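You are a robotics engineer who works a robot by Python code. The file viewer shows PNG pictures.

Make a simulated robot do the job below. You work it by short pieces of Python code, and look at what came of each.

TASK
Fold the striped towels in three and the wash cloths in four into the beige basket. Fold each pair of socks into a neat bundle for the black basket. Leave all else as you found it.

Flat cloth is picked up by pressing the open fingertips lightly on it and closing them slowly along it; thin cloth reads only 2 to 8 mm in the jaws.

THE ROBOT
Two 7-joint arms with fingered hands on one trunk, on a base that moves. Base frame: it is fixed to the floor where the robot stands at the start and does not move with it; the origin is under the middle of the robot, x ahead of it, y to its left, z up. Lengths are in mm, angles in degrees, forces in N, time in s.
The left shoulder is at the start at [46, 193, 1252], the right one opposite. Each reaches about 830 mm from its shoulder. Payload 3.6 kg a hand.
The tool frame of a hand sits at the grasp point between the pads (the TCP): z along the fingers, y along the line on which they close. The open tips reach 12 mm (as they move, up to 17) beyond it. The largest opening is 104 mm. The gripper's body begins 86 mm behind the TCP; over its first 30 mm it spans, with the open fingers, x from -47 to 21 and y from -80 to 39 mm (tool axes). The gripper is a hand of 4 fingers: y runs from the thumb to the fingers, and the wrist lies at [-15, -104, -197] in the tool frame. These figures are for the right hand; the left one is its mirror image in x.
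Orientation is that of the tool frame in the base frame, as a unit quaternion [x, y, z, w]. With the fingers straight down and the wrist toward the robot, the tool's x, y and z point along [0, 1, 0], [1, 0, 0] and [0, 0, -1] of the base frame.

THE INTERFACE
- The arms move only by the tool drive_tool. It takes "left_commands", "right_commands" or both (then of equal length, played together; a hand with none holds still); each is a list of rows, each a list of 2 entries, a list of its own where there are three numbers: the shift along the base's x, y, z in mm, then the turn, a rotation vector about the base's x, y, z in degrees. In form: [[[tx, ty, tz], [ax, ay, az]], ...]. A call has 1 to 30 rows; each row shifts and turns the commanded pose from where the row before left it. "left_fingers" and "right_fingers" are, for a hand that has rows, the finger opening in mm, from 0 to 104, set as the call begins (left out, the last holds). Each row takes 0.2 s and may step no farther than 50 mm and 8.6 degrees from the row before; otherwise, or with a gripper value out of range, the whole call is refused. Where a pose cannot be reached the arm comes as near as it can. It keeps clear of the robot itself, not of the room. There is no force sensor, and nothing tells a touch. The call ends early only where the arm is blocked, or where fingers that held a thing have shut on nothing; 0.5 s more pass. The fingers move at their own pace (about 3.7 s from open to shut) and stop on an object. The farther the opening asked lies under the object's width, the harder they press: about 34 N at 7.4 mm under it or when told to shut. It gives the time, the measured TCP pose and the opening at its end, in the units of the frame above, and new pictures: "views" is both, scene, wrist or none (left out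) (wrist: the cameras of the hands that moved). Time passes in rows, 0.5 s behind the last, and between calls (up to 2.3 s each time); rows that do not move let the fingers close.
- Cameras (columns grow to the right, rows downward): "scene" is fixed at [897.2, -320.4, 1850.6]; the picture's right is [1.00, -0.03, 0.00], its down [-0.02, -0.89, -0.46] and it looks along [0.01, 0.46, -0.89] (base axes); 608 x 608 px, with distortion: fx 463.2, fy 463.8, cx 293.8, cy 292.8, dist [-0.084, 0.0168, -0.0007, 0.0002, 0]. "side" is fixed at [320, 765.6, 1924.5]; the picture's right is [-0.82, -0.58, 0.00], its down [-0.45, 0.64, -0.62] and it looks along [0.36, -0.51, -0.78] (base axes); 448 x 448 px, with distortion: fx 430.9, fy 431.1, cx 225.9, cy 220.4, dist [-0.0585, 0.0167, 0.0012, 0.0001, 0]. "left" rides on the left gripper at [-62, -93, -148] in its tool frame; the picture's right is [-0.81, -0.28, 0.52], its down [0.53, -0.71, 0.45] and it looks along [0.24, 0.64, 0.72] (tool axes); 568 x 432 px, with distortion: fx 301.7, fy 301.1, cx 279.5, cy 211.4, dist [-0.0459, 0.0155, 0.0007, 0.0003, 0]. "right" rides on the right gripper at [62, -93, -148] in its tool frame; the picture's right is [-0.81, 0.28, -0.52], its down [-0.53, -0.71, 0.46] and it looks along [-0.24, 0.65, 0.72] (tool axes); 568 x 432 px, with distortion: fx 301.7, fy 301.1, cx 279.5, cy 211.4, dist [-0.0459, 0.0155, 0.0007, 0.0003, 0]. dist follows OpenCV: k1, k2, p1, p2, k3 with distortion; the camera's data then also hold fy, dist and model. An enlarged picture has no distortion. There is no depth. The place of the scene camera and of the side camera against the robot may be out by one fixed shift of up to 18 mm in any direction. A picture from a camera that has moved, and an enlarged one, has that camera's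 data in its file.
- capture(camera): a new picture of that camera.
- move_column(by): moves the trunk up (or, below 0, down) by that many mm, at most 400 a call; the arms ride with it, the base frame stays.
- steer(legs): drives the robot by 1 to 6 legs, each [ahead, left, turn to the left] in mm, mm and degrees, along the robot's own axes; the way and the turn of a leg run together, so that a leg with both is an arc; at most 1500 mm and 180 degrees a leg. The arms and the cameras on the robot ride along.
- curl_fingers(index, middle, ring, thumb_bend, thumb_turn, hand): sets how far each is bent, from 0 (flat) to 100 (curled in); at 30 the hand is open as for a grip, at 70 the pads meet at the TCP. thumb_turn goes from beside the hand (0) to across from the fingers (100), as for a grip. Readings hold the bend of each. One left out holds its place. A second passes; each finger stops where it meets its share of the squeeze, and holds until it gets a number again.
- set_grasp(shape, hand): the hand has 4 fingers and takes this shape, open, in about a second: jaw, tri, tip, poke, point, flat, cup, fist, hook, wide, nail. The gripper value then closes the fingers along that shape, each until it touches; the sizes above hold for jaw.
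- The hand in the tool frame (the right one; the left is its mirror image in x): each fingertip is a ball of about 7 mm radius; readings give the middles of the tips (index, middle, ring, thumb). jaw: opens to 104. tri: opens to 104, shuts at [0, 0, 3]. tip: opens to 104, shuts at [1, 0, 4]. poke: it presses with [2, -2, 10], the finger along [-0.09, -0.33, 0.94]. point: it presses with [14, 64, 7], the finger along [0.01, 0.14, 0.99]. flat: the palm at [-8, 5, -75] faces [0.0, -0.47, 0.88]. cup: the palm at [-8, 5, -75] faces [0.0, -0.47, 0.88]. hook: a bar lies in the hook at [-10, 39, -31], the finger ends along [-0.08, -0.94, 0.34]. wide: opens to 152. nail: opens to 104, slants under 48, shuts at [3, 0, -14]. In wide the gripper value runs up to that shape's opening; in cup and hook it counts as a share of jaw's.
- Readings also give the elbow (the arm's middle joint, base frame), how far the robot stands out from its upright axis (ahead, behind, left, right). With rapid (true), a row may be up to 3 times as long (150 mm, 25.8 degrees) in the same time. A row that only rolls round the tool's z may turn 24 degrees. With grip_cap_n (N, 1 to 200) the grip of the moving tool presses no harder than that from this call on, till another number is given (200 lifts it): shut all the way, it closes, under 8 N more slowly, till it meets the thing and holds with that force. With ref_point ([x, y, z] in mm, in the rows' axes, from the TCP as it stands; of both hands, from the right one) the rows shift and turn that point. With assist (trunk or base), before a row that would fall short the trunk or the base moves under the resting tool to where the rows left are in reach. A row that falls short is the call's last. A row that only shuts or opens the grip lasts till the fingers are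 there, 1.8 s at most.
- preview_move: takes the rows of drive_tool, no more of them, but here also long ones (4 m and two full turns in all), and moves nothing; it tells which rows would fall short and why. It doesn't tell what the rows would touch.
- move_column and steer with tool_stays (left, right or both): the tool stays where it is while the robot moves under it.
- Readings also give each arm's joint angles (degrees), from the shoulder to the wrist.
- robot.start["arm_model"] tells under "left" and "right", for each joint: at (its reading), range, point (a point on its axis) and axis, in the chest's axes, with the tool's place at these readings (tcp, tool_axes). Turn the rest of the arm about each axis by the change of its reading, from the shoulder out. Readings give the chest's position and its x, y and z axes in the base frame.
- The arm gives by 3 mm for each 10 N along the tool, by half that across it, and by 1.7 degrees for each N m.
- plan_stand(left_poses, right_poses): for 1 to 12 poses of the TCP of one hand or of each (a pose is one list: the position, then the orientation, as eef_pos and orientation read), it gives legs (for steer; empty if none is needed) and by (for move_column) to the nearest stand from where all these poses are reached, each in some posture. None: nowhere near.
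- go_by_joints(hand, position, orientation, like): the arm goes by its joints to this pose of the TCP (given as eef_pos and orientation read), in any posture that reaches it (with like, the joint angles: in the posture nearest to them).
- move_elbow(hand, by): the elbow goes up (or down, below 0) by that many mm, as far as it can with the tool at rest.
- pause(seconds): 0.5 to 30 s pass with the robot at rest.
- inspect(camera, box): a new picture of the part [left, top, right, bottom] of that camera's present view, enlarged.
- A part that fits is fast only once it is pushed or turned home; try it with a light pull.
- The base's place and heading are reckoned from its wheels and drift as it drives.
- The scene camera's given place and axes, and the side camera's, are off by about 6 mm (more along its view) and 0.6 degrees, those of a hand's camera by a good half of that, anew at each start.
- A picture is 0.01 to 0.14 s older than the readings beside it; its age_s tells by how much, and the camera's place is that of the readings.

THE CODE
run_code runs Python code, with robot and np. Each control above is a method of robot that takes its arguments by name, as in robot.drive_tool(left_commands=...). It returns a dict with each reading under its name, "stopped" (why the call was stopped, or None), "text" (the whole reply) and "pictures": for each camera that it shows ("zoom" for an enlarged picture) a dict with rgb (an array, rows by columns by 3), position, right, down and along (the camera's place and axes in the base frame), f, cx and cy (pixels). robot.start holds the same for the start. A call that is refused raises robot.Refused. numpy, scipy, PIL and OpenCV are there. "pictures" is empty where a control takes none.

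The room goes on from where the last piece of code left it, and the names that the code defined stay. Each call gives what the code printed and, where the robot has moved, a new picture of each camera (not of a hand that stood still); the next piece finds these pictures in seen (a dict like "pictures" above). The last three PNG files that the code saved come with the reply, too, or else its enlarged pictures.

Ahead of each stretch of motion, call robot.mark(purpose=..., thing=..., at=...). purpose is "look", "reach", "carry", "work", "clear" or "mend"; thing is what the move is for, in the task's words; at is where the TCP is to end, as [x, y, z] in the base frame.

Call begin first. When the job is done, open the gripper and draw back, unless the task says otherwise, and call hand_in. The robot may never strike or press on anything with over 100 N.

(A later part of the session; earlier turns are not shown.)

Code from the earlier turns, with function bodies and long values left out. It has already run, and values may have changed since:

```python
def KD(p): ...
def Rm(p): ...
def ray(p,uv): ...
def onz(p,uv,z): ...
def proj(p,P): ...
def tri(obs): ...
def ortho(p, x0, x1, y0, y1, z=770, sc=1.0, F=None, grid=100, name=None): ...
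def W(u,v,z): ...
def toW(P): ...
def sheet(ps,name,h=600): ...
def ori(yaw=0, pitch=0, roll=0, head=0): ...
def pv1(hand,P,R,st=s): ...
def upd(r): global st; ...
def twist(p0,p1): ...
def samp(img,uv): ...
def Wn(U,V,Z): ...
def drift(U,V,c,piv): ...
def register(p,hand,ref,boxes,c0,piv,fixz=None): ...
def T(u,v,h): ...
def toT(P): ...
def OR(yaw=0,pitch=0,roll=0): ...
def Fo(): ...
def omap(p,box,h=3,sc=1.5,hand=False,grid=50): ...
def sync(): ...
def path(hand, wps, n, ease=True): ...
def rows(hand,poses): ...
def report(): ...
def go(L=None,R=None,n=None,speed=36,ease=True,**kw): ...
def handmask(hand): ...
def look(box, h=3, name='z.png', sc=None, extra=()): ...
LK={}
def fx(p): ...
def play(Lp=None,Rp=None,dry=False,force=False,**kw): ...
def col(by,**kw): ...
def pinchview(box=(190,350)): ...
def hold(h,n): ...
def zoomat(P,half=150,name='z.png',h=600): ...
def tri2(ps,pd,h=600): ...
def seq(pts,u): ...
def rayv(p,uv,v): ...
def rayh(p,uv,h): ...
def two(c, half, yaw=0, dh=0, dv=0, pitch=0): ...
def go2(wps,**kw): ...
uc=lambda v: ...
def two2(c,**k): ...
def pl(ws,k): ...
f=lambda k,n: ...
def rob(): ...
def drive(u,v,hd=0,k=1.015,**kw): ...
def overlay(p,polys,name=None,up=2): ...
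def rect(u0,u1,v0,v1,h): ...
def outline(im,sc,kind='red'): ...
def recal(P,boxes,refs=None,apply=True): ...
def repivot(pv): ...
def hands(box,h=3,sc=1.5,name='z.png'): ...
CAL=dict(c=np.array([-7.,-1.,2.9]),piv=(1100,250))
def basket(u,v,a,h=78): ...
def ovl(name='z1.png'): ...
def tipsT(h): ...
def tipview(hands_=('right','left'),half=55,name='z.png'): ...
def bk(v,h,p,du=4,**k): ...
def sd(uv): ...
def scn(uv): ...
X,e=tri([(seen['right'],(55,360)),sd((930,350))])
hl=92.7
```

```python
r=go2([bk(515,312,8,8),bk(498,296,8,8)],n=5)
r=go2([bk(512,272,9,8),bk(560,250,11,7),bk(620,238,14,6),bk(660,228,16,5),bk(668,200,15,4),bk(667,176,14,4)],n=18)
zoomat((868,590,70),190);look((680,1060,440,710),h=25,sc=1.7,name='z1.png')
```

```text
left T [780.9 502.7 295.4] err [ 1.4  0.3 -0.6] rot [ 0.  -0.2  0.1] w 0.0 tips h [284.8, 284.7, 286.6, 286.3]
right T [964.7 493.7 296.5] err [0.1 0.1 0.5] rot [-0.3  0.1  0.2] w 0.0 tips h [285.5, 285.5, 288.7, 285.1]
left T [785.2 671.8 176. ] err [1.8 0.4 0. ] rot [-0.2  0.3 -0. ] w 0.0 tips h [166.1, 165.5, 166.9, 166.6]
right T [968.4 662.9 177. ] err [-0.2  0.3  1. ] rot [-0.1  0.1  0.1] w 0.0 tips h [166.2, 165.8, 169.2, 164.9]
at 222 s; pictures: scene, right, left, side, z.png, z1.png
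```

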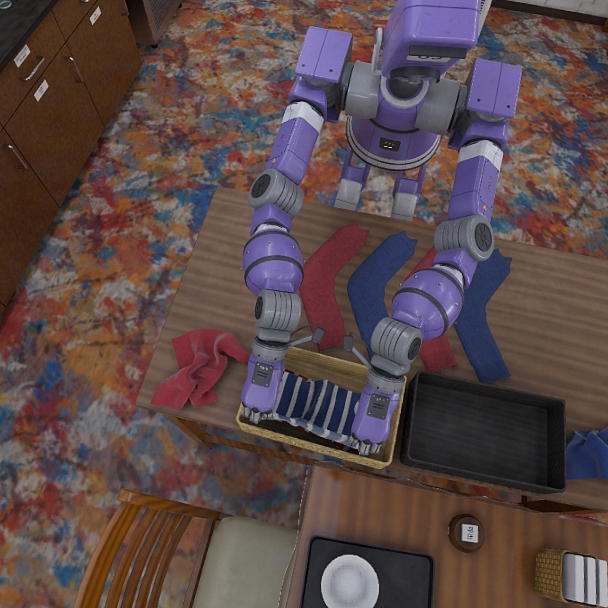

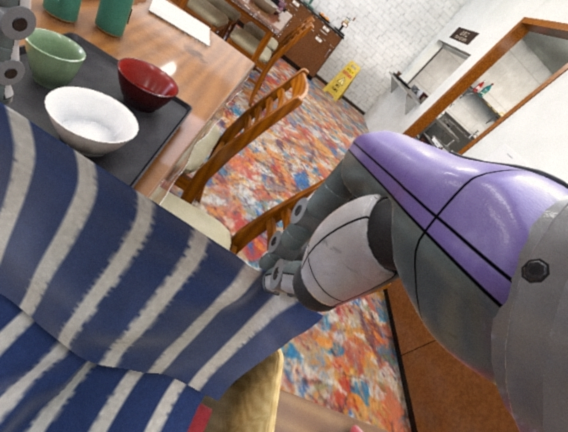

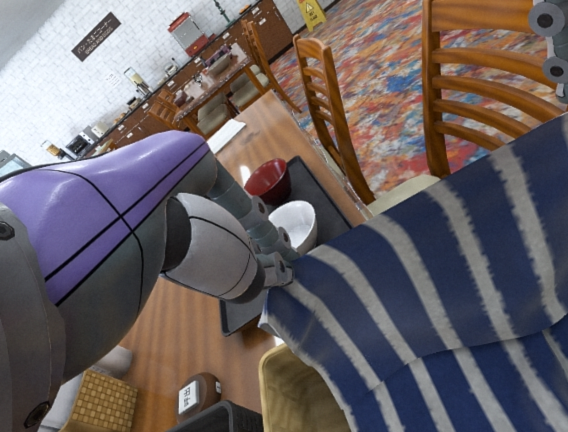

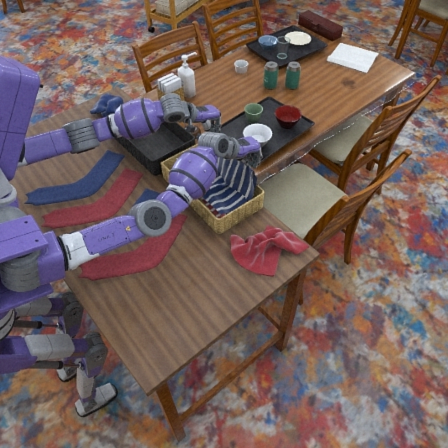

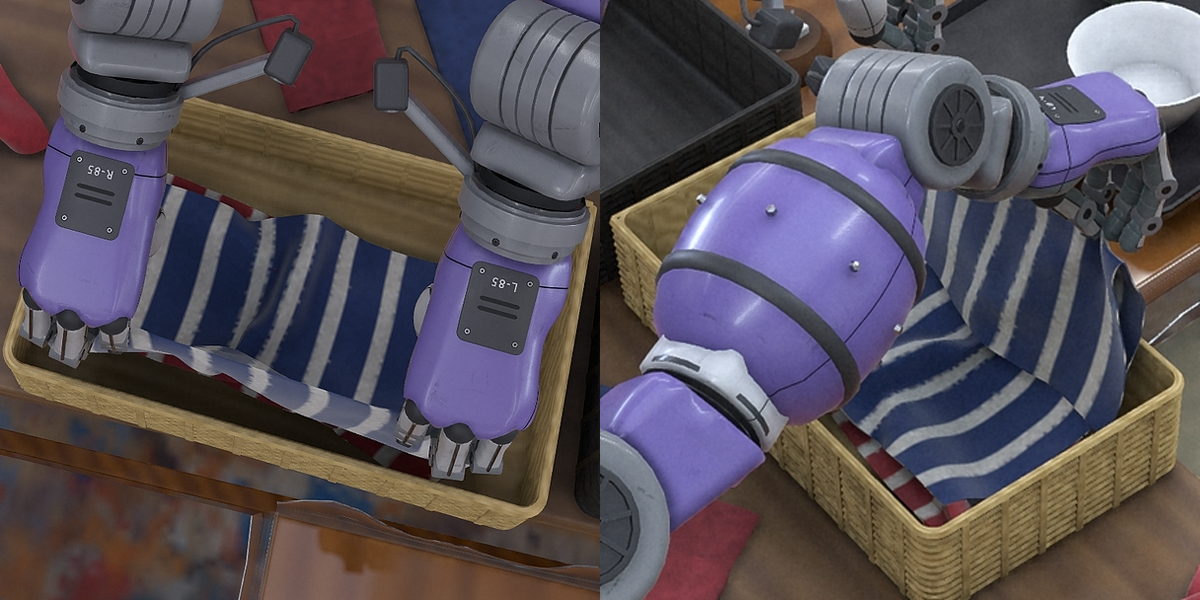

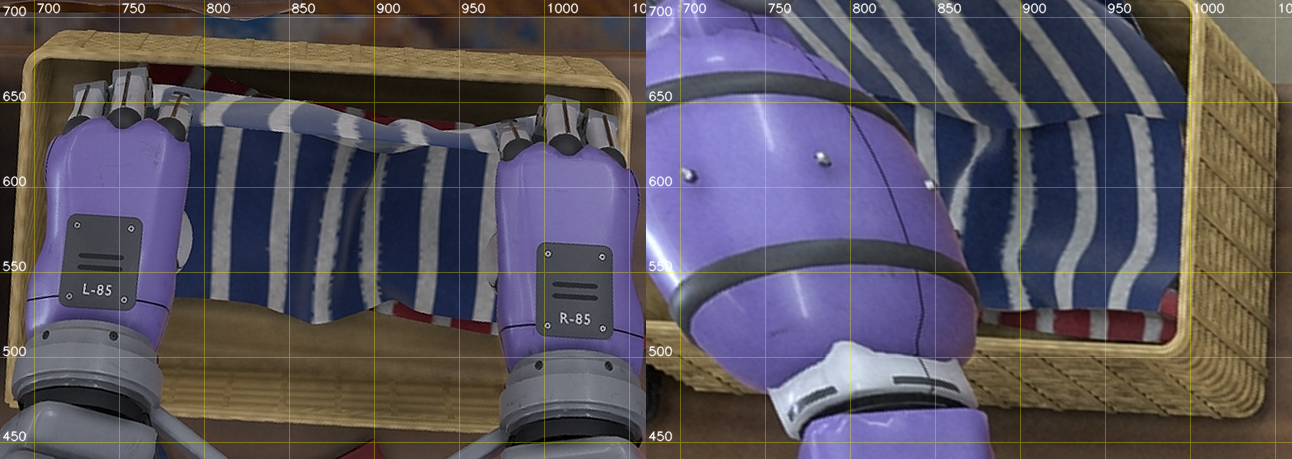

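```python
report()
```

```text
left T [785.2 671.8 176. ] err [1.8 0.4 0. ] rot [-0.2  0.3 -0. ] w 0.0 tips h [166.1, 165.5, 166.9, 166.6]
right T [968.4 662.9 177. ] err [-0.2  0.3  1. ] rot [-0.1  0.1  0.1] w 0.0 tips h [166.2, 165.8, 169.2, 164.9]
at 222 s; pictures: none, as the robot has not moved
```

```python
zoomat((870,600,70),half=260,name='a.png',h=700)
sheet([robot.capture(camera=c)['pictures'][c] for c in ('left','right')],'b.png',500)
```

```text
at 222 s; pictures: a.png, b.png
```

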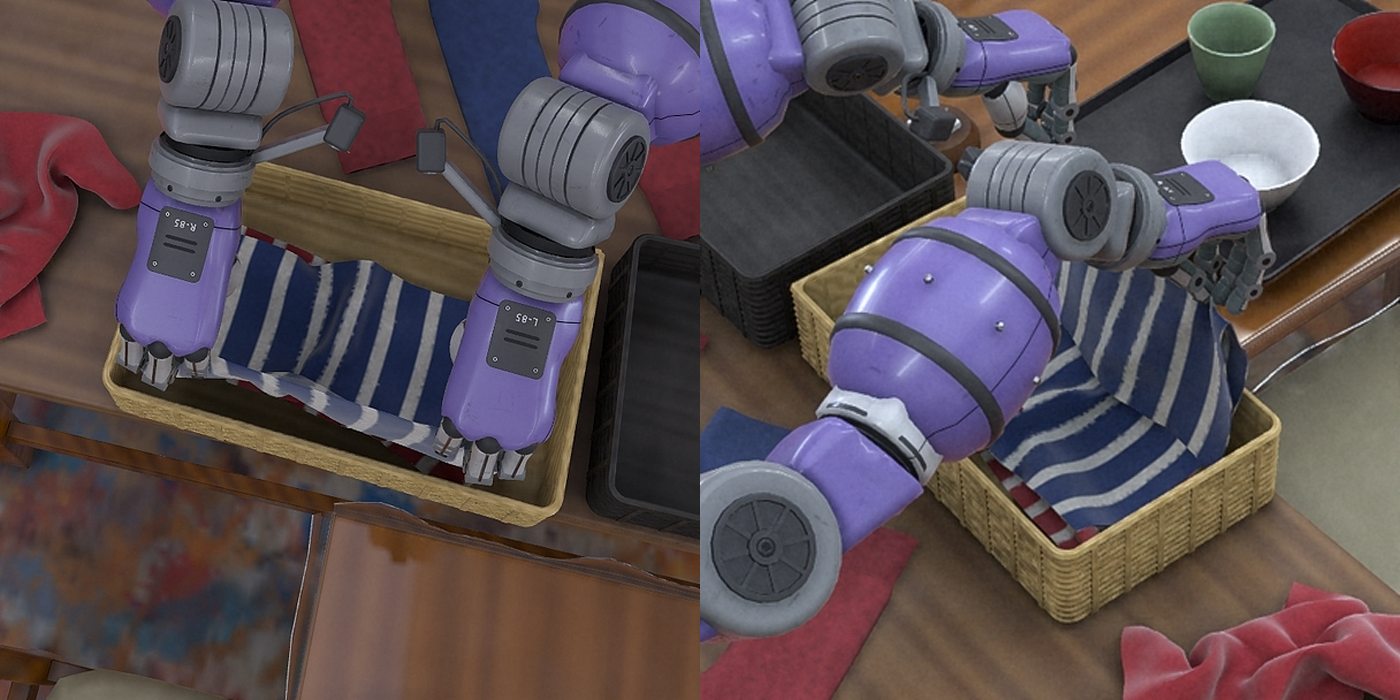

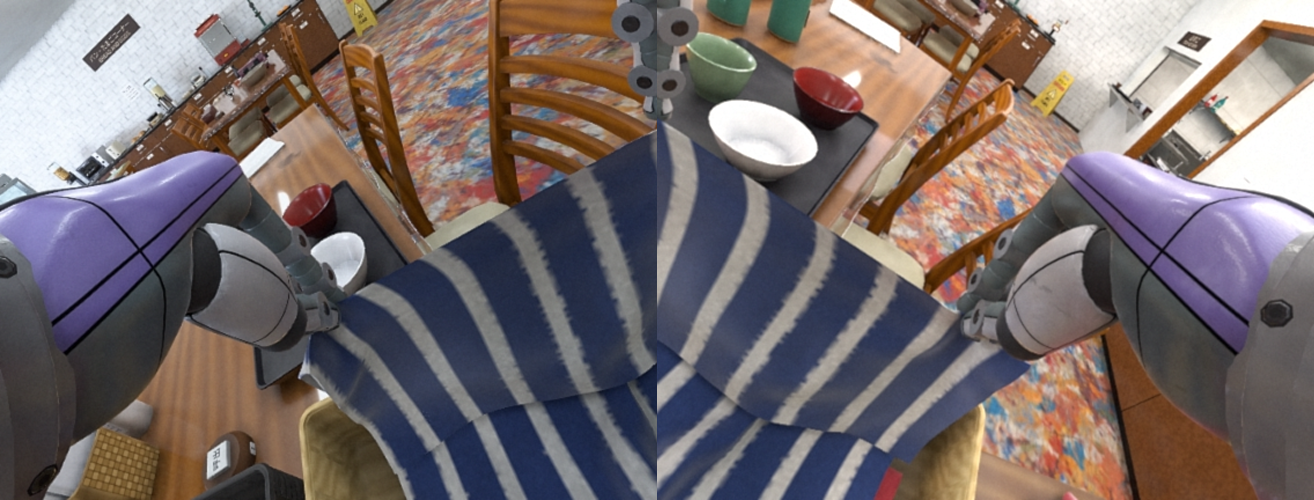

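```python
robot.mark(purpose="work",thing="blue striped towel",at=list(map(float,T(872,540,42))))
go2([bk(666,163,14),bk(645,141,11),bk(600,103,4)],speed=22)
zoomat((870,600,50),half=230,name='a.png',h=700)
sheet([robot.capture(camera=c)['pictures'][c] for c in ('left','right')],'b.png',500)
```

```text
left T [782.1 605.5 103.5] err [1.8 1.1 0.5] rot [-0.2 -0.   0. ] w 0.0 tips h [92.5, 92.7, 94.8, 94.5]
right T [965.3 596.  103.8] err [-0.2  0.3  0.8] rot [-0.3  0.   0.1] w 0.0 tips h [93.0, 93.0, 95.9, 92.9]
at 224 s; pictures: scene, right, left, side, a.png, b.png
```

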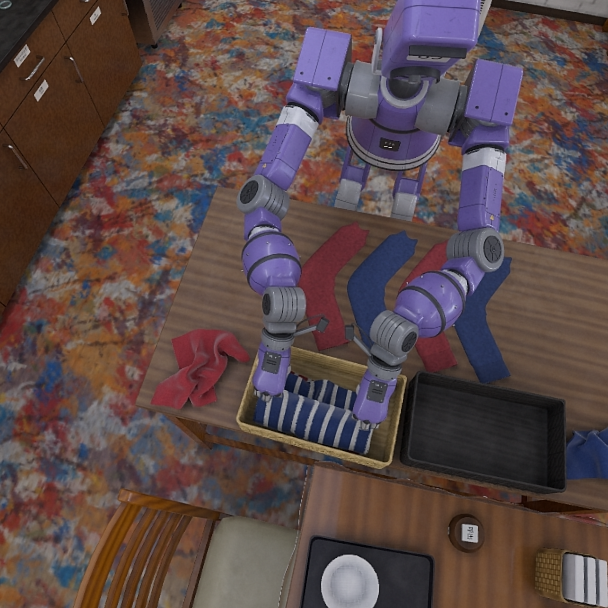

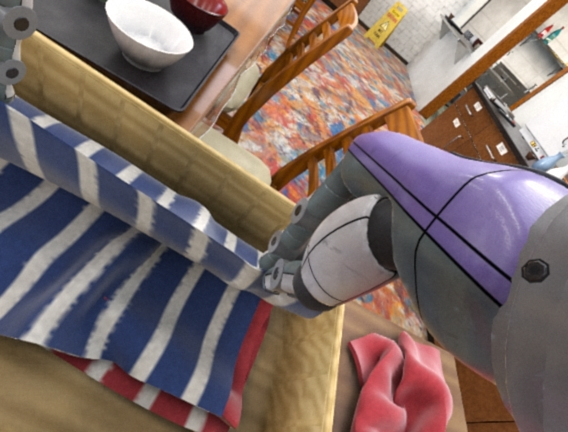

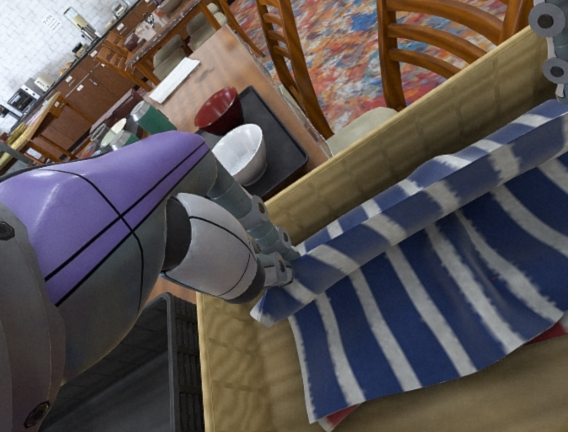

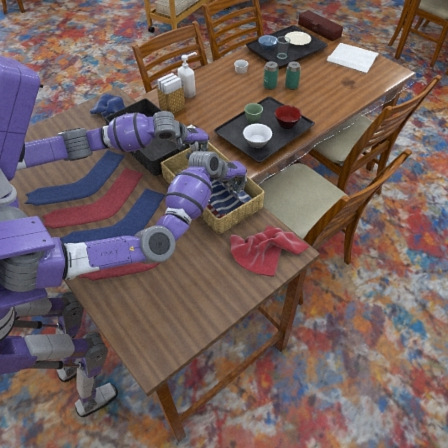

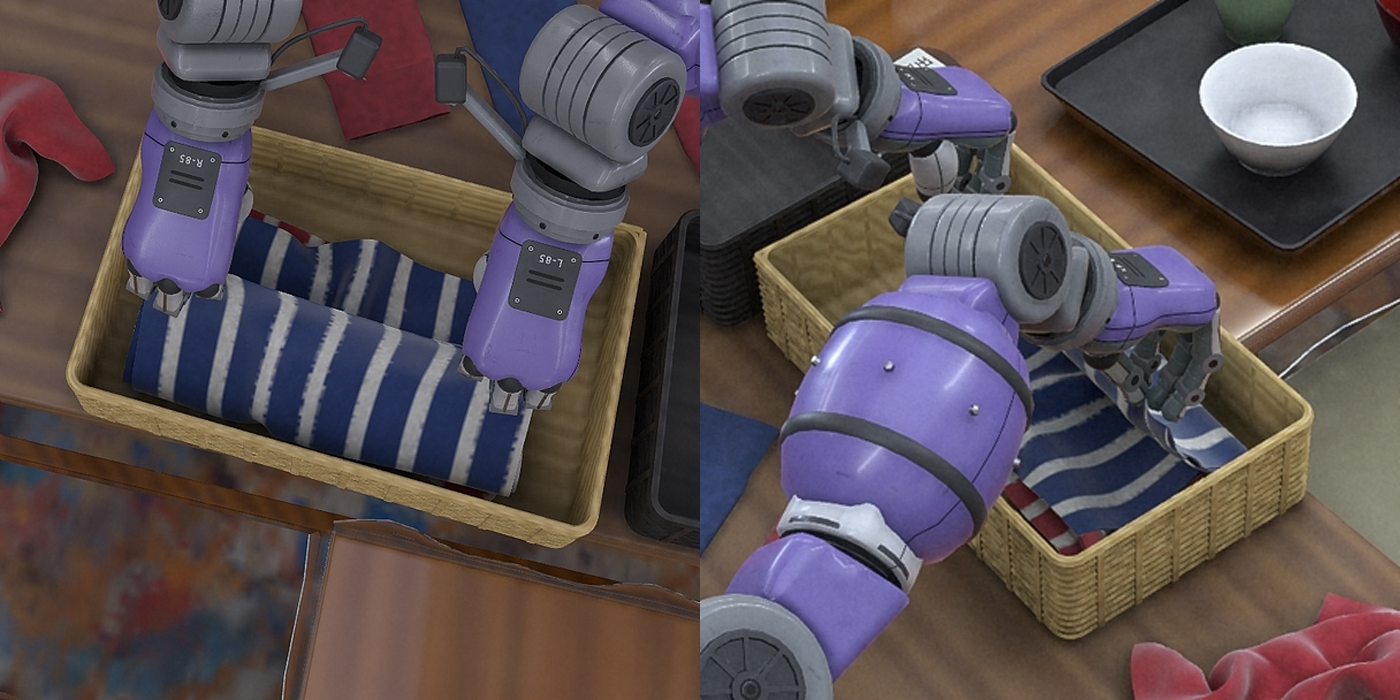

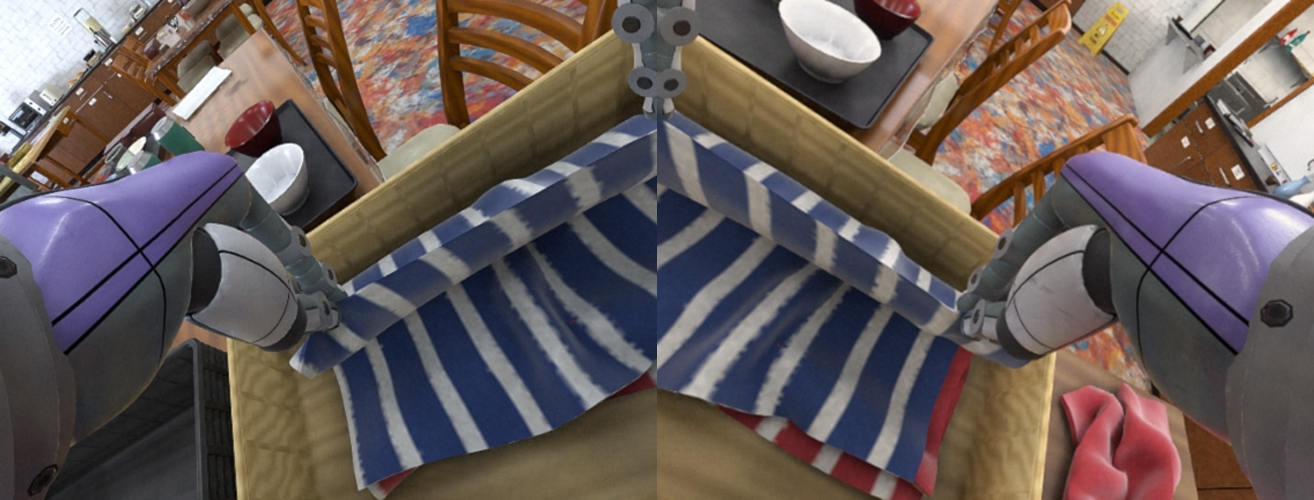

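```python
go2([bk(570,80,-1),bk(548,60,-5),bk(540,50,-7)],speed=18)
zoomat((870,590,40),half=230,name='a.png',h=700)
look((690,1050,470,700),h=35,name='b.png',sc=1.9)
```

```text
left T [778.9 544.9  51. ] err [1.5 0.6 1. ] rot [-0.1  0.2  0. ] w 0.0 tips h [39.1, 39.9, 42.6, 42.6]
right T [962.7 536.4  50.5] err [0.  0.8 0.5] rot [-0.2 -0.2  0.1] w 0.0 tips h [39.3, 40.0, 42.5, 42.0]
at 226 s; pictures: scene, right, left, side, a.png, b.png
```

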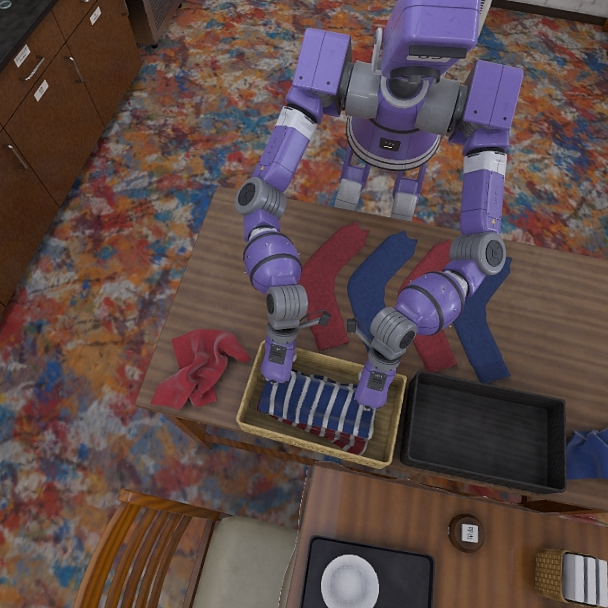

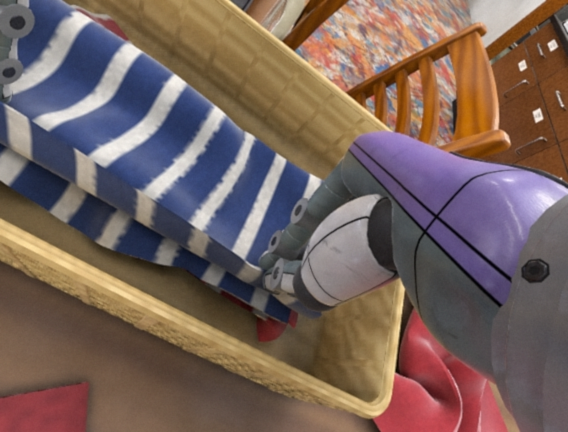

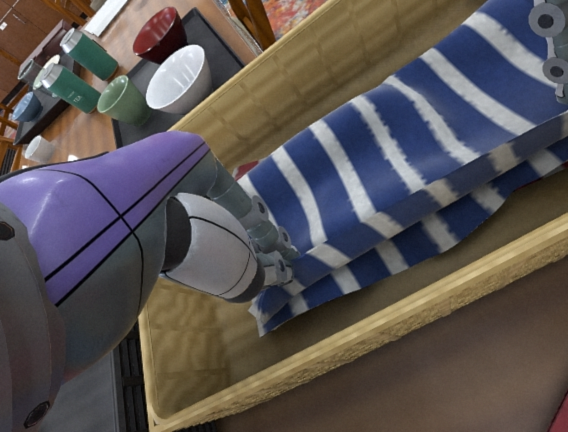

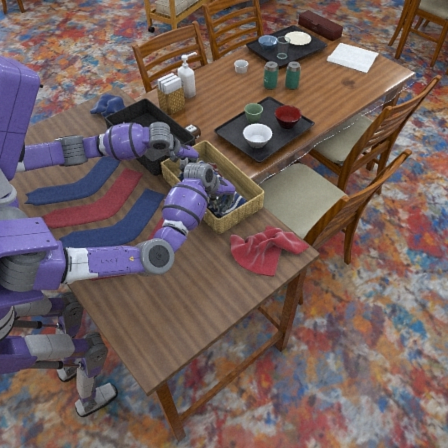

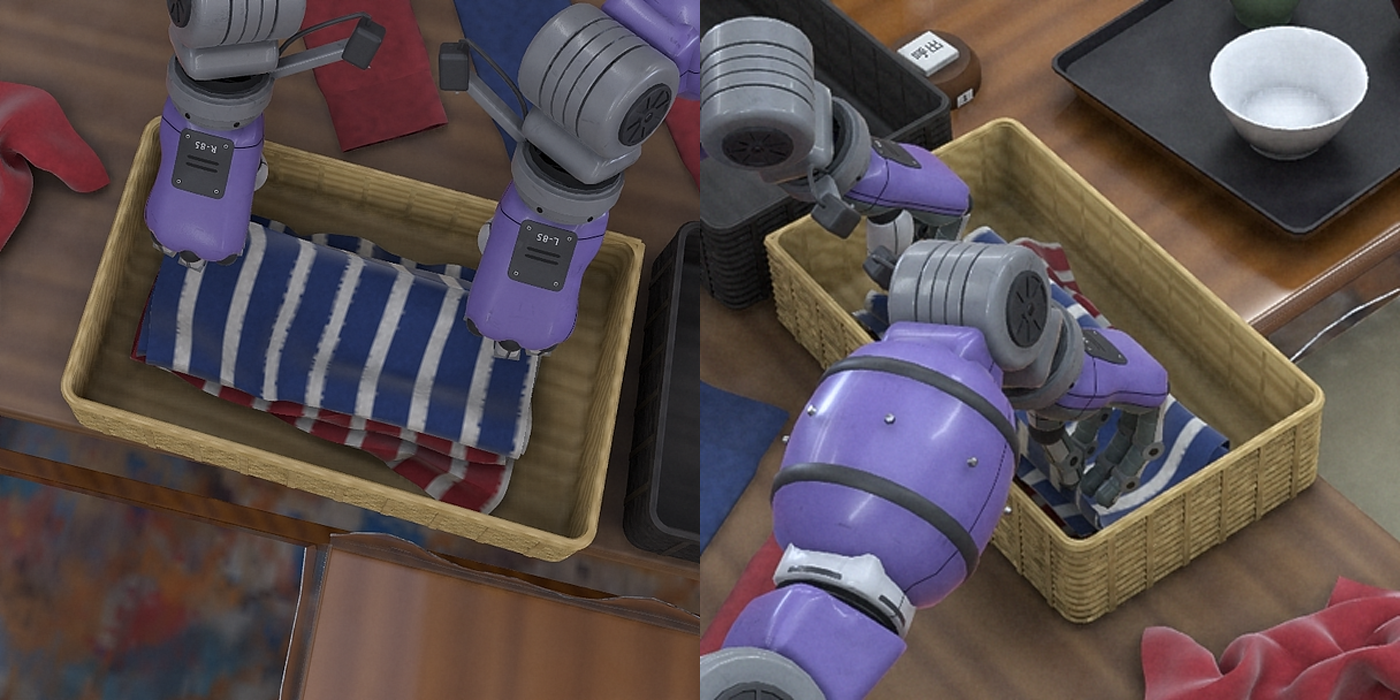

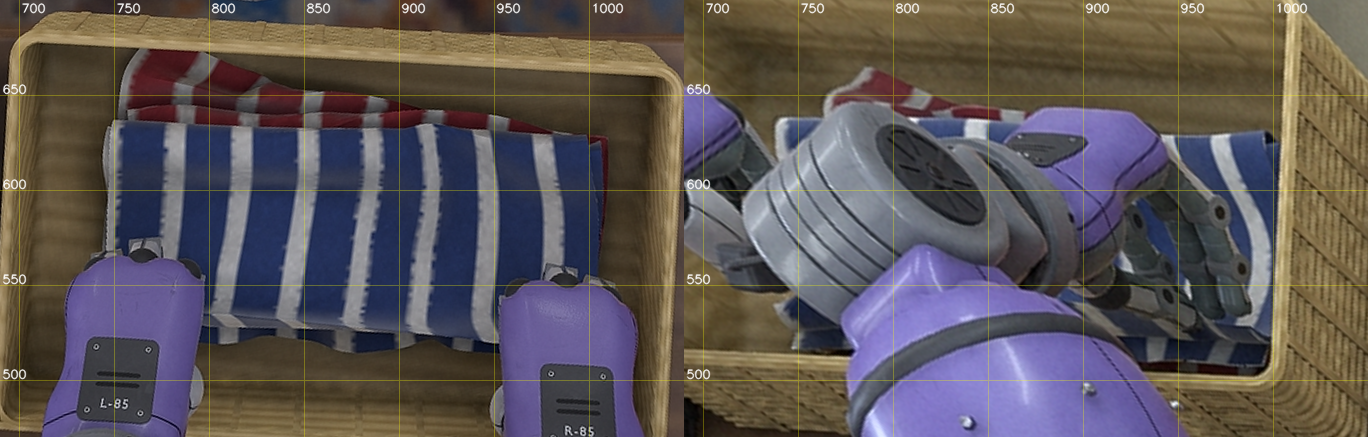

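```python
zoomat((990,580,30),half=90,name='a.png',h=700)
zoomat((755,585,30),half=90,name='b.png',h=700)
sheet([robot.inspect(camera='left',box=[200,130,440,370])['pictures']['zoom'],robot.inspect(camera='right',box=[130,130,370,370])['pictures']['zoom']],'c.png',700)
```

```text
at 226 s; pictures: a.png, b.png, c.png
```

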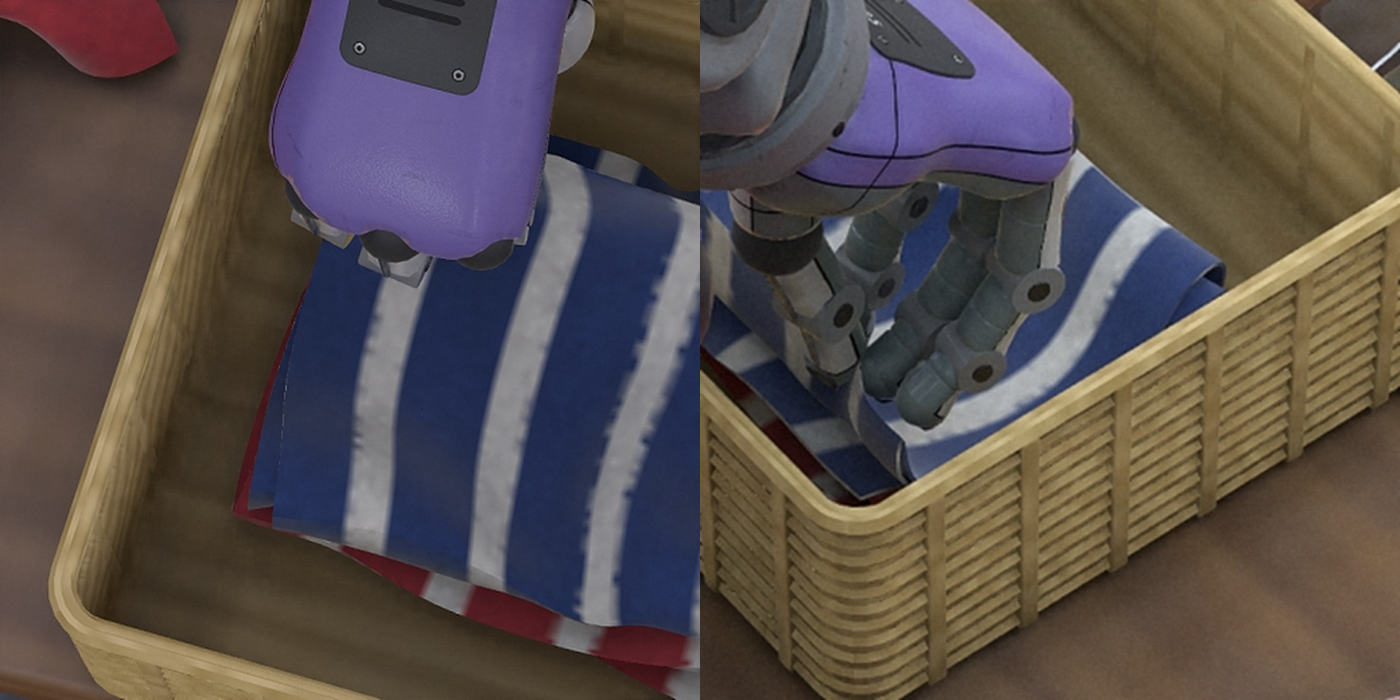

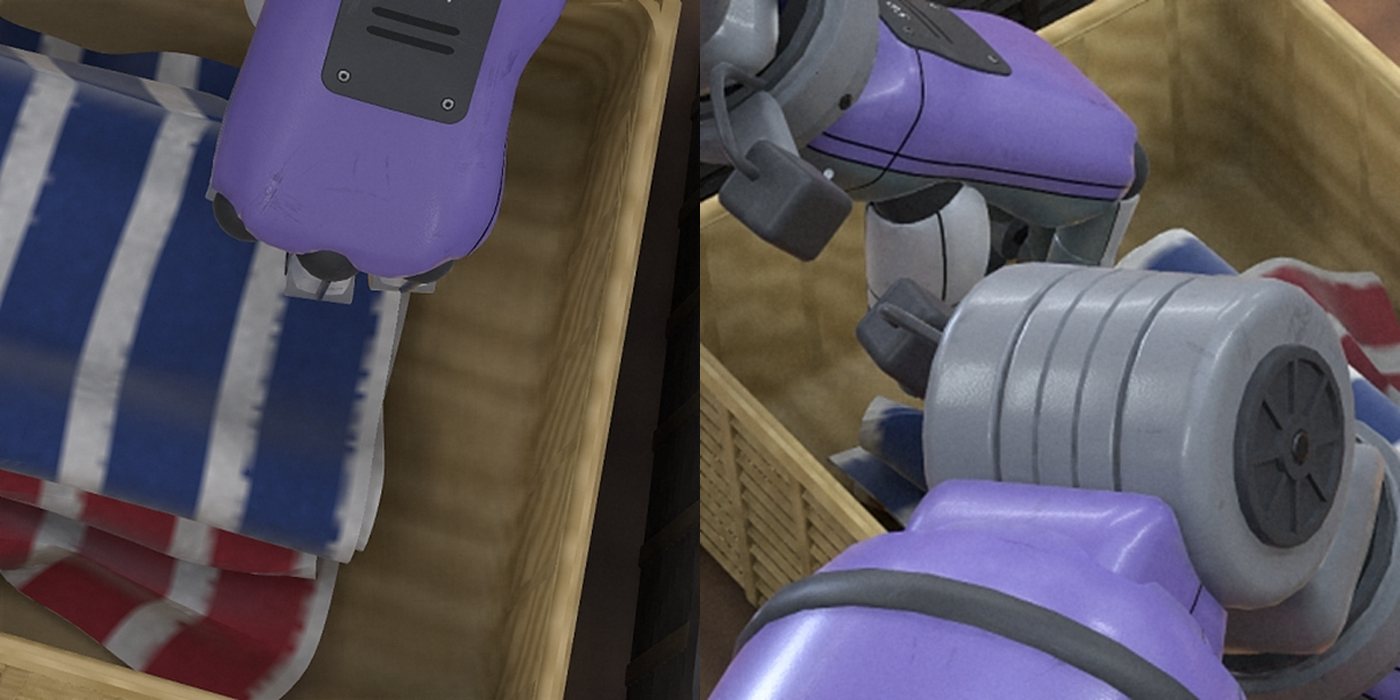

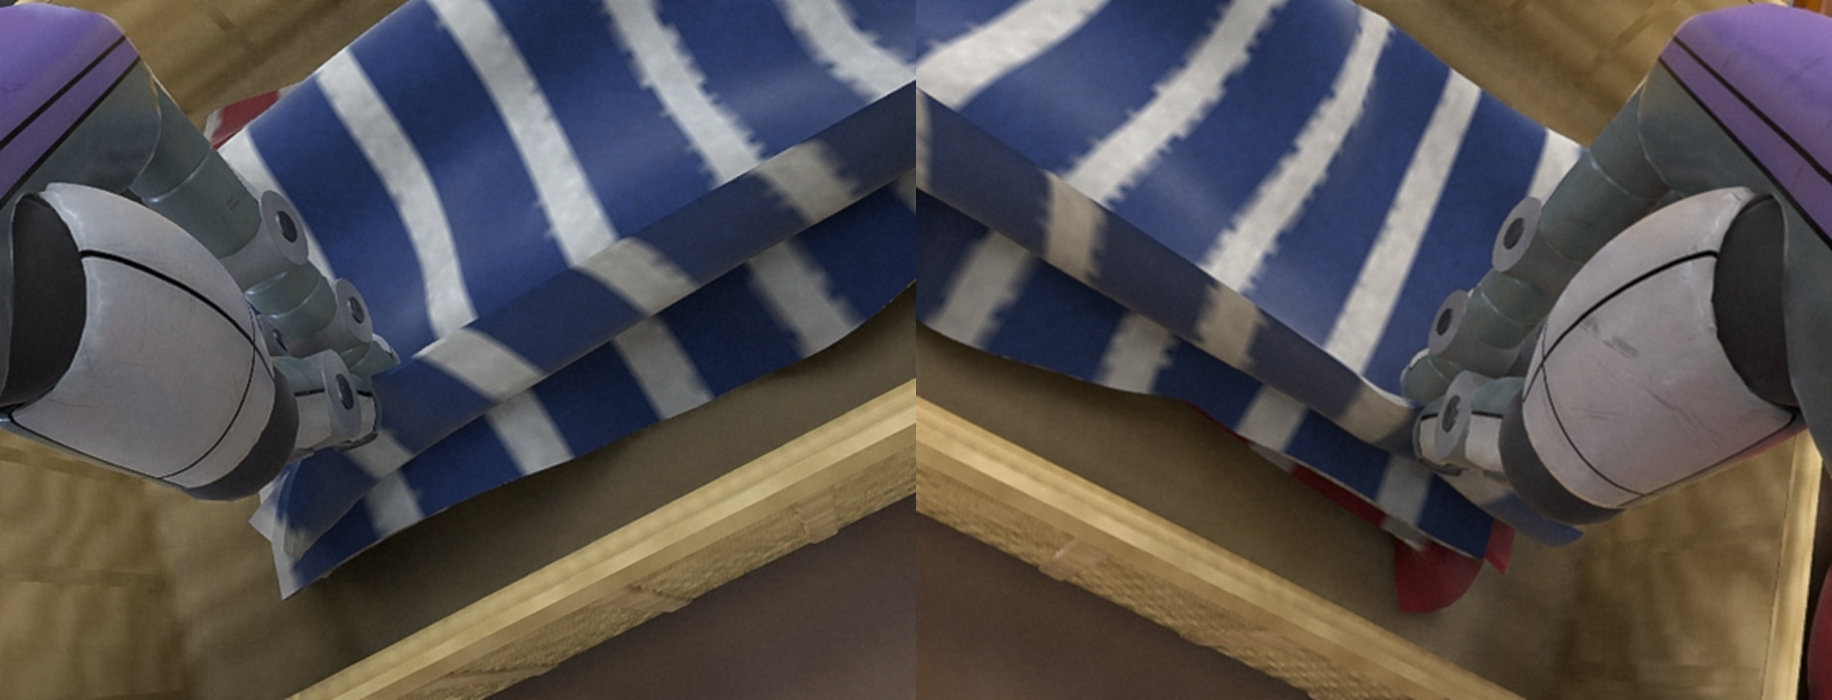

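```python
robot.mark(purpose="clear",thing="blue striped towel",at=list(map(float,T(872,520,160))))
ws=[bk(539,48,-7),bk(538,48,-7),bk(538,51,-7),bk(539,57,-6),bk(541,68,-5),bk(543,86,-4),bk(542,110,-2),bk(535,135,0),bk(525,152,0),bk(520,160,0)]
play(pl(ws,0),pl(ws,1),lf=42,rf=42)
zoomat((870,590,30),half=210,name='a.png',h=700)
look((690,1050,470,700),h=35,name='b.png',sc=1.9)
```

```text
left T [777.1 524.3 160.4] err [ 0.6 -0.1  0.4] rot [-0.1  0.   0.2] w 42.3 tips h [149.6, 149.3, 154.1, 150.3]
right T [962.1 515.5 159.8] err [ 0.4 -0.1 -0.2] rot [-0.2 -0.1 -0.1] w 42.9 tips h [148.7, 149.2, 152.6, 148.9]
at 228 s; pictures: scene, right, left, side, a.png, b.png
```

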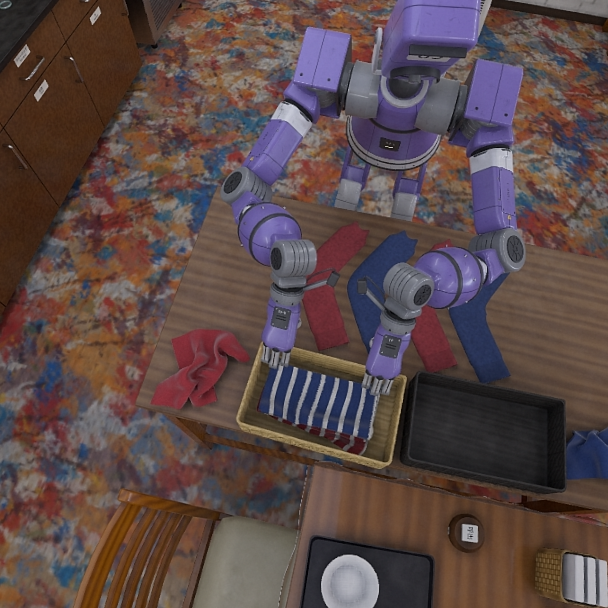

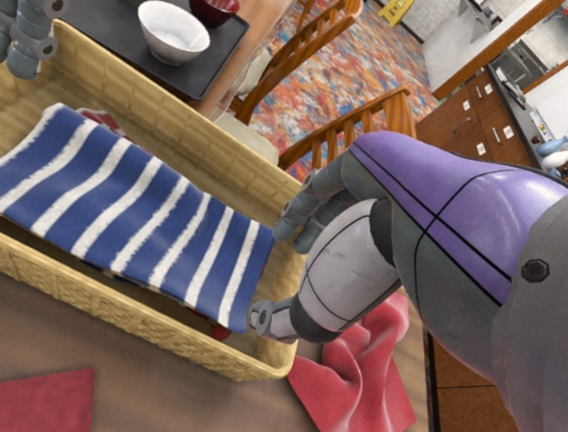

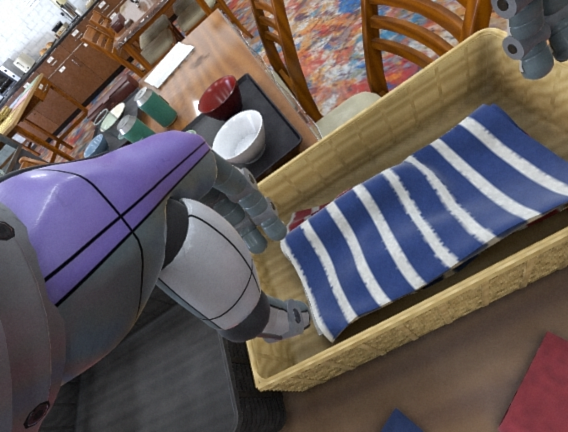

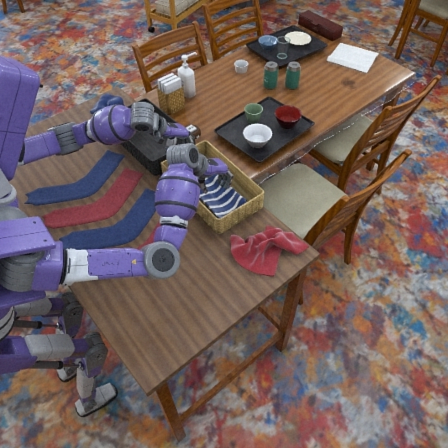

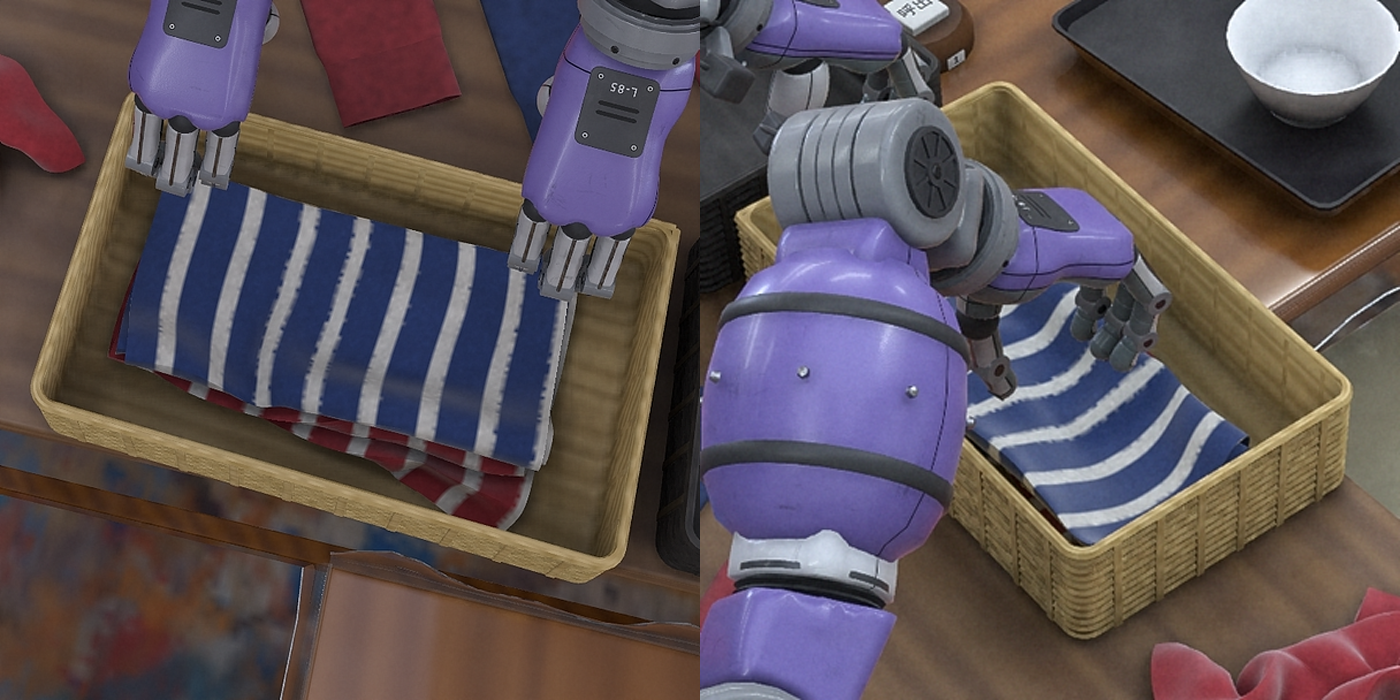

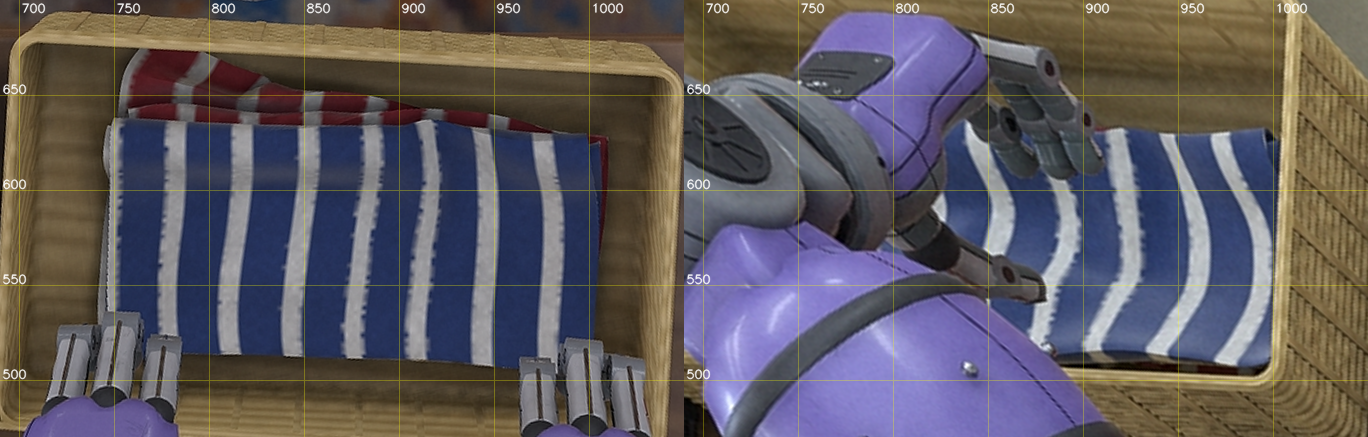

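```python
zoomat((1165,560,10),half=150,name='a.png',h=800)
look((1030,1310,420,700),h=6,name='b.png',sc=2.8)
```

```text
at 228 s; pictures: a.png, b.png
```

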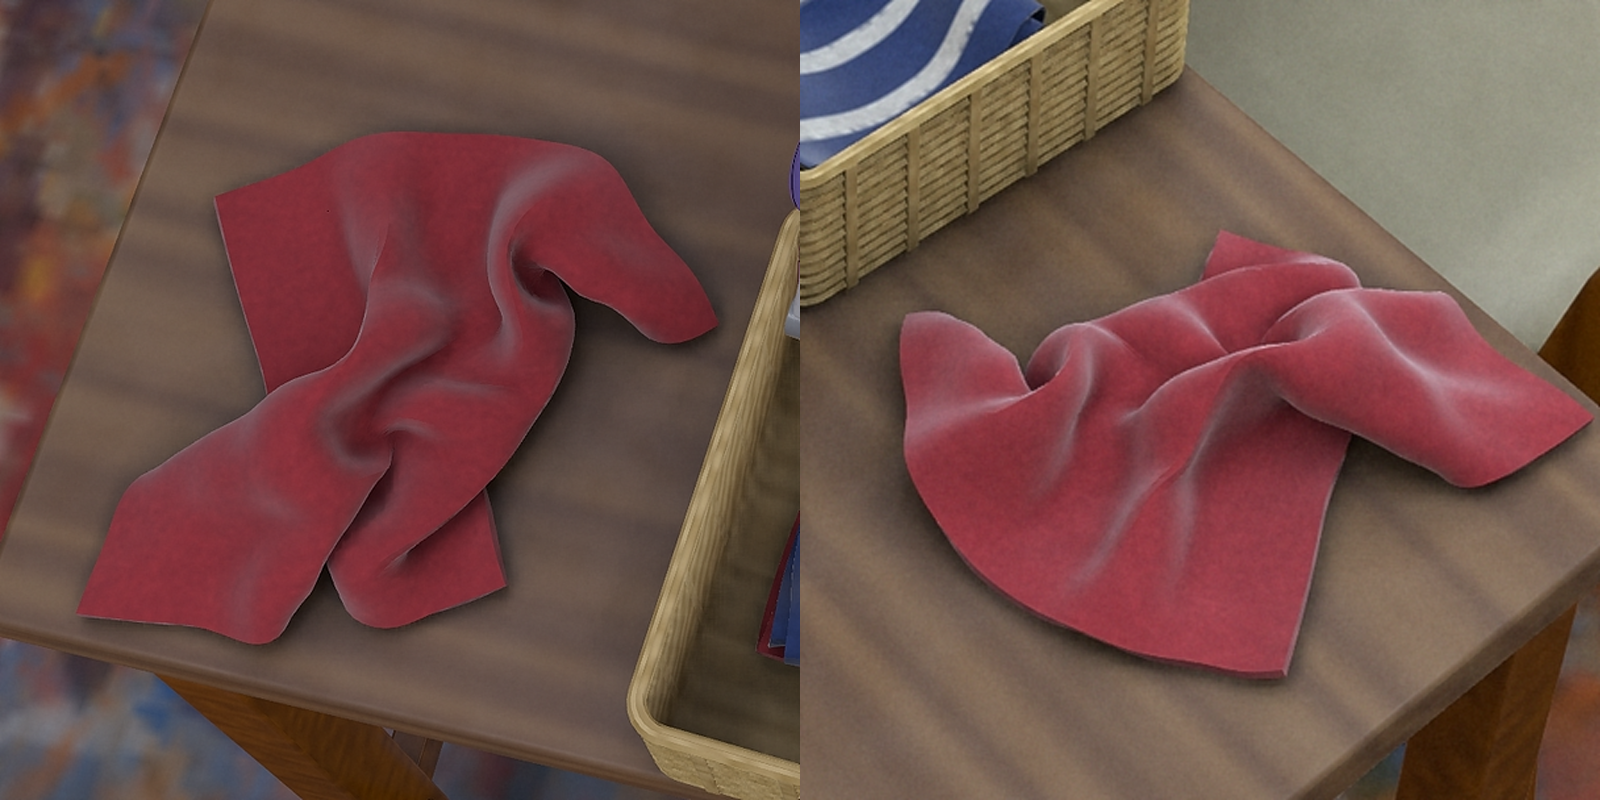

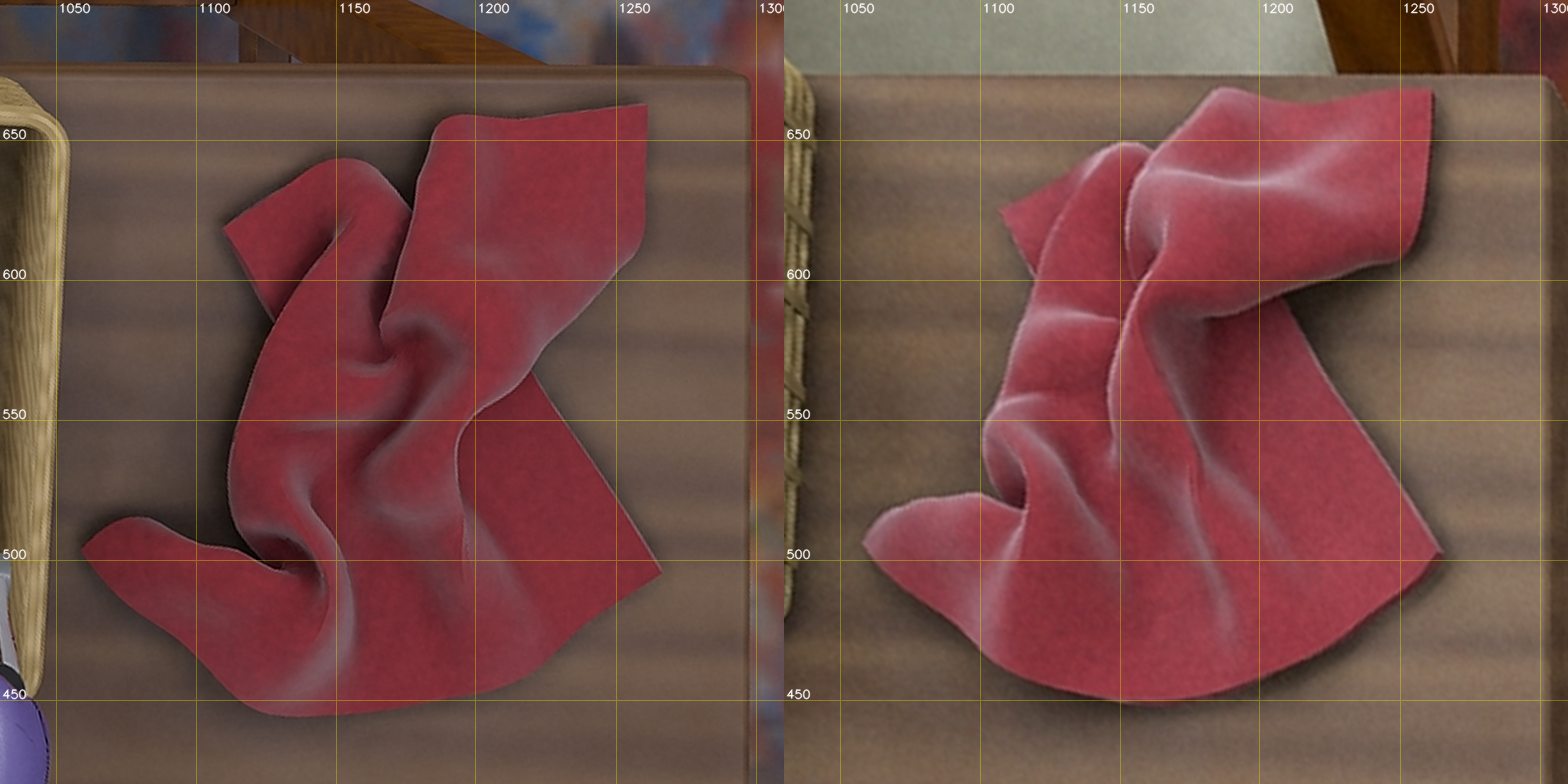

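```python
zoomat((1165,560,10),half=150,name='a.png',h=800)
for nm,a,b in (('A',(718,325),(901,330)),('A2',(718,325),(905,315)),('B',(216,198),(1286,672)),('C',(78,612),(1593,417)),('D',(506,586),(1222,231)),('hump',(680,343),(935,312))):
    print(nm,tri2(a,b,800))
zoomat((1090,490,10),half=55,name='b.png',h=700)
zoomat((1240,495,5),half=55,name='c.png',h=700)
print(rob(),CAL)
```

```text
A (array([1059.5,  502.5,   -0.7]), [0.1, 0.1])
A2 (array([1058.6,  504.8,    6. ]), [0.4, 0.4])
B (array([1265.2,  499.4,   10.2]), [2.4, 2.4])
C (array([1260.9,  664.2,    8.2]), [2.4, 2.4])
D (array([1109.2,  621. ,    9.7]), [1.7, 1.7])
hump (array([1068.7,  514.3,    9.2]), [2.1, 2.1])
[ 824.04 -133.98   -3.2 ] {'c': array([-11.5,  -1. ,   2.9]), 'piv': (1100, 250)}
at 228 s; pictures: a.png, b.png, c.png
```

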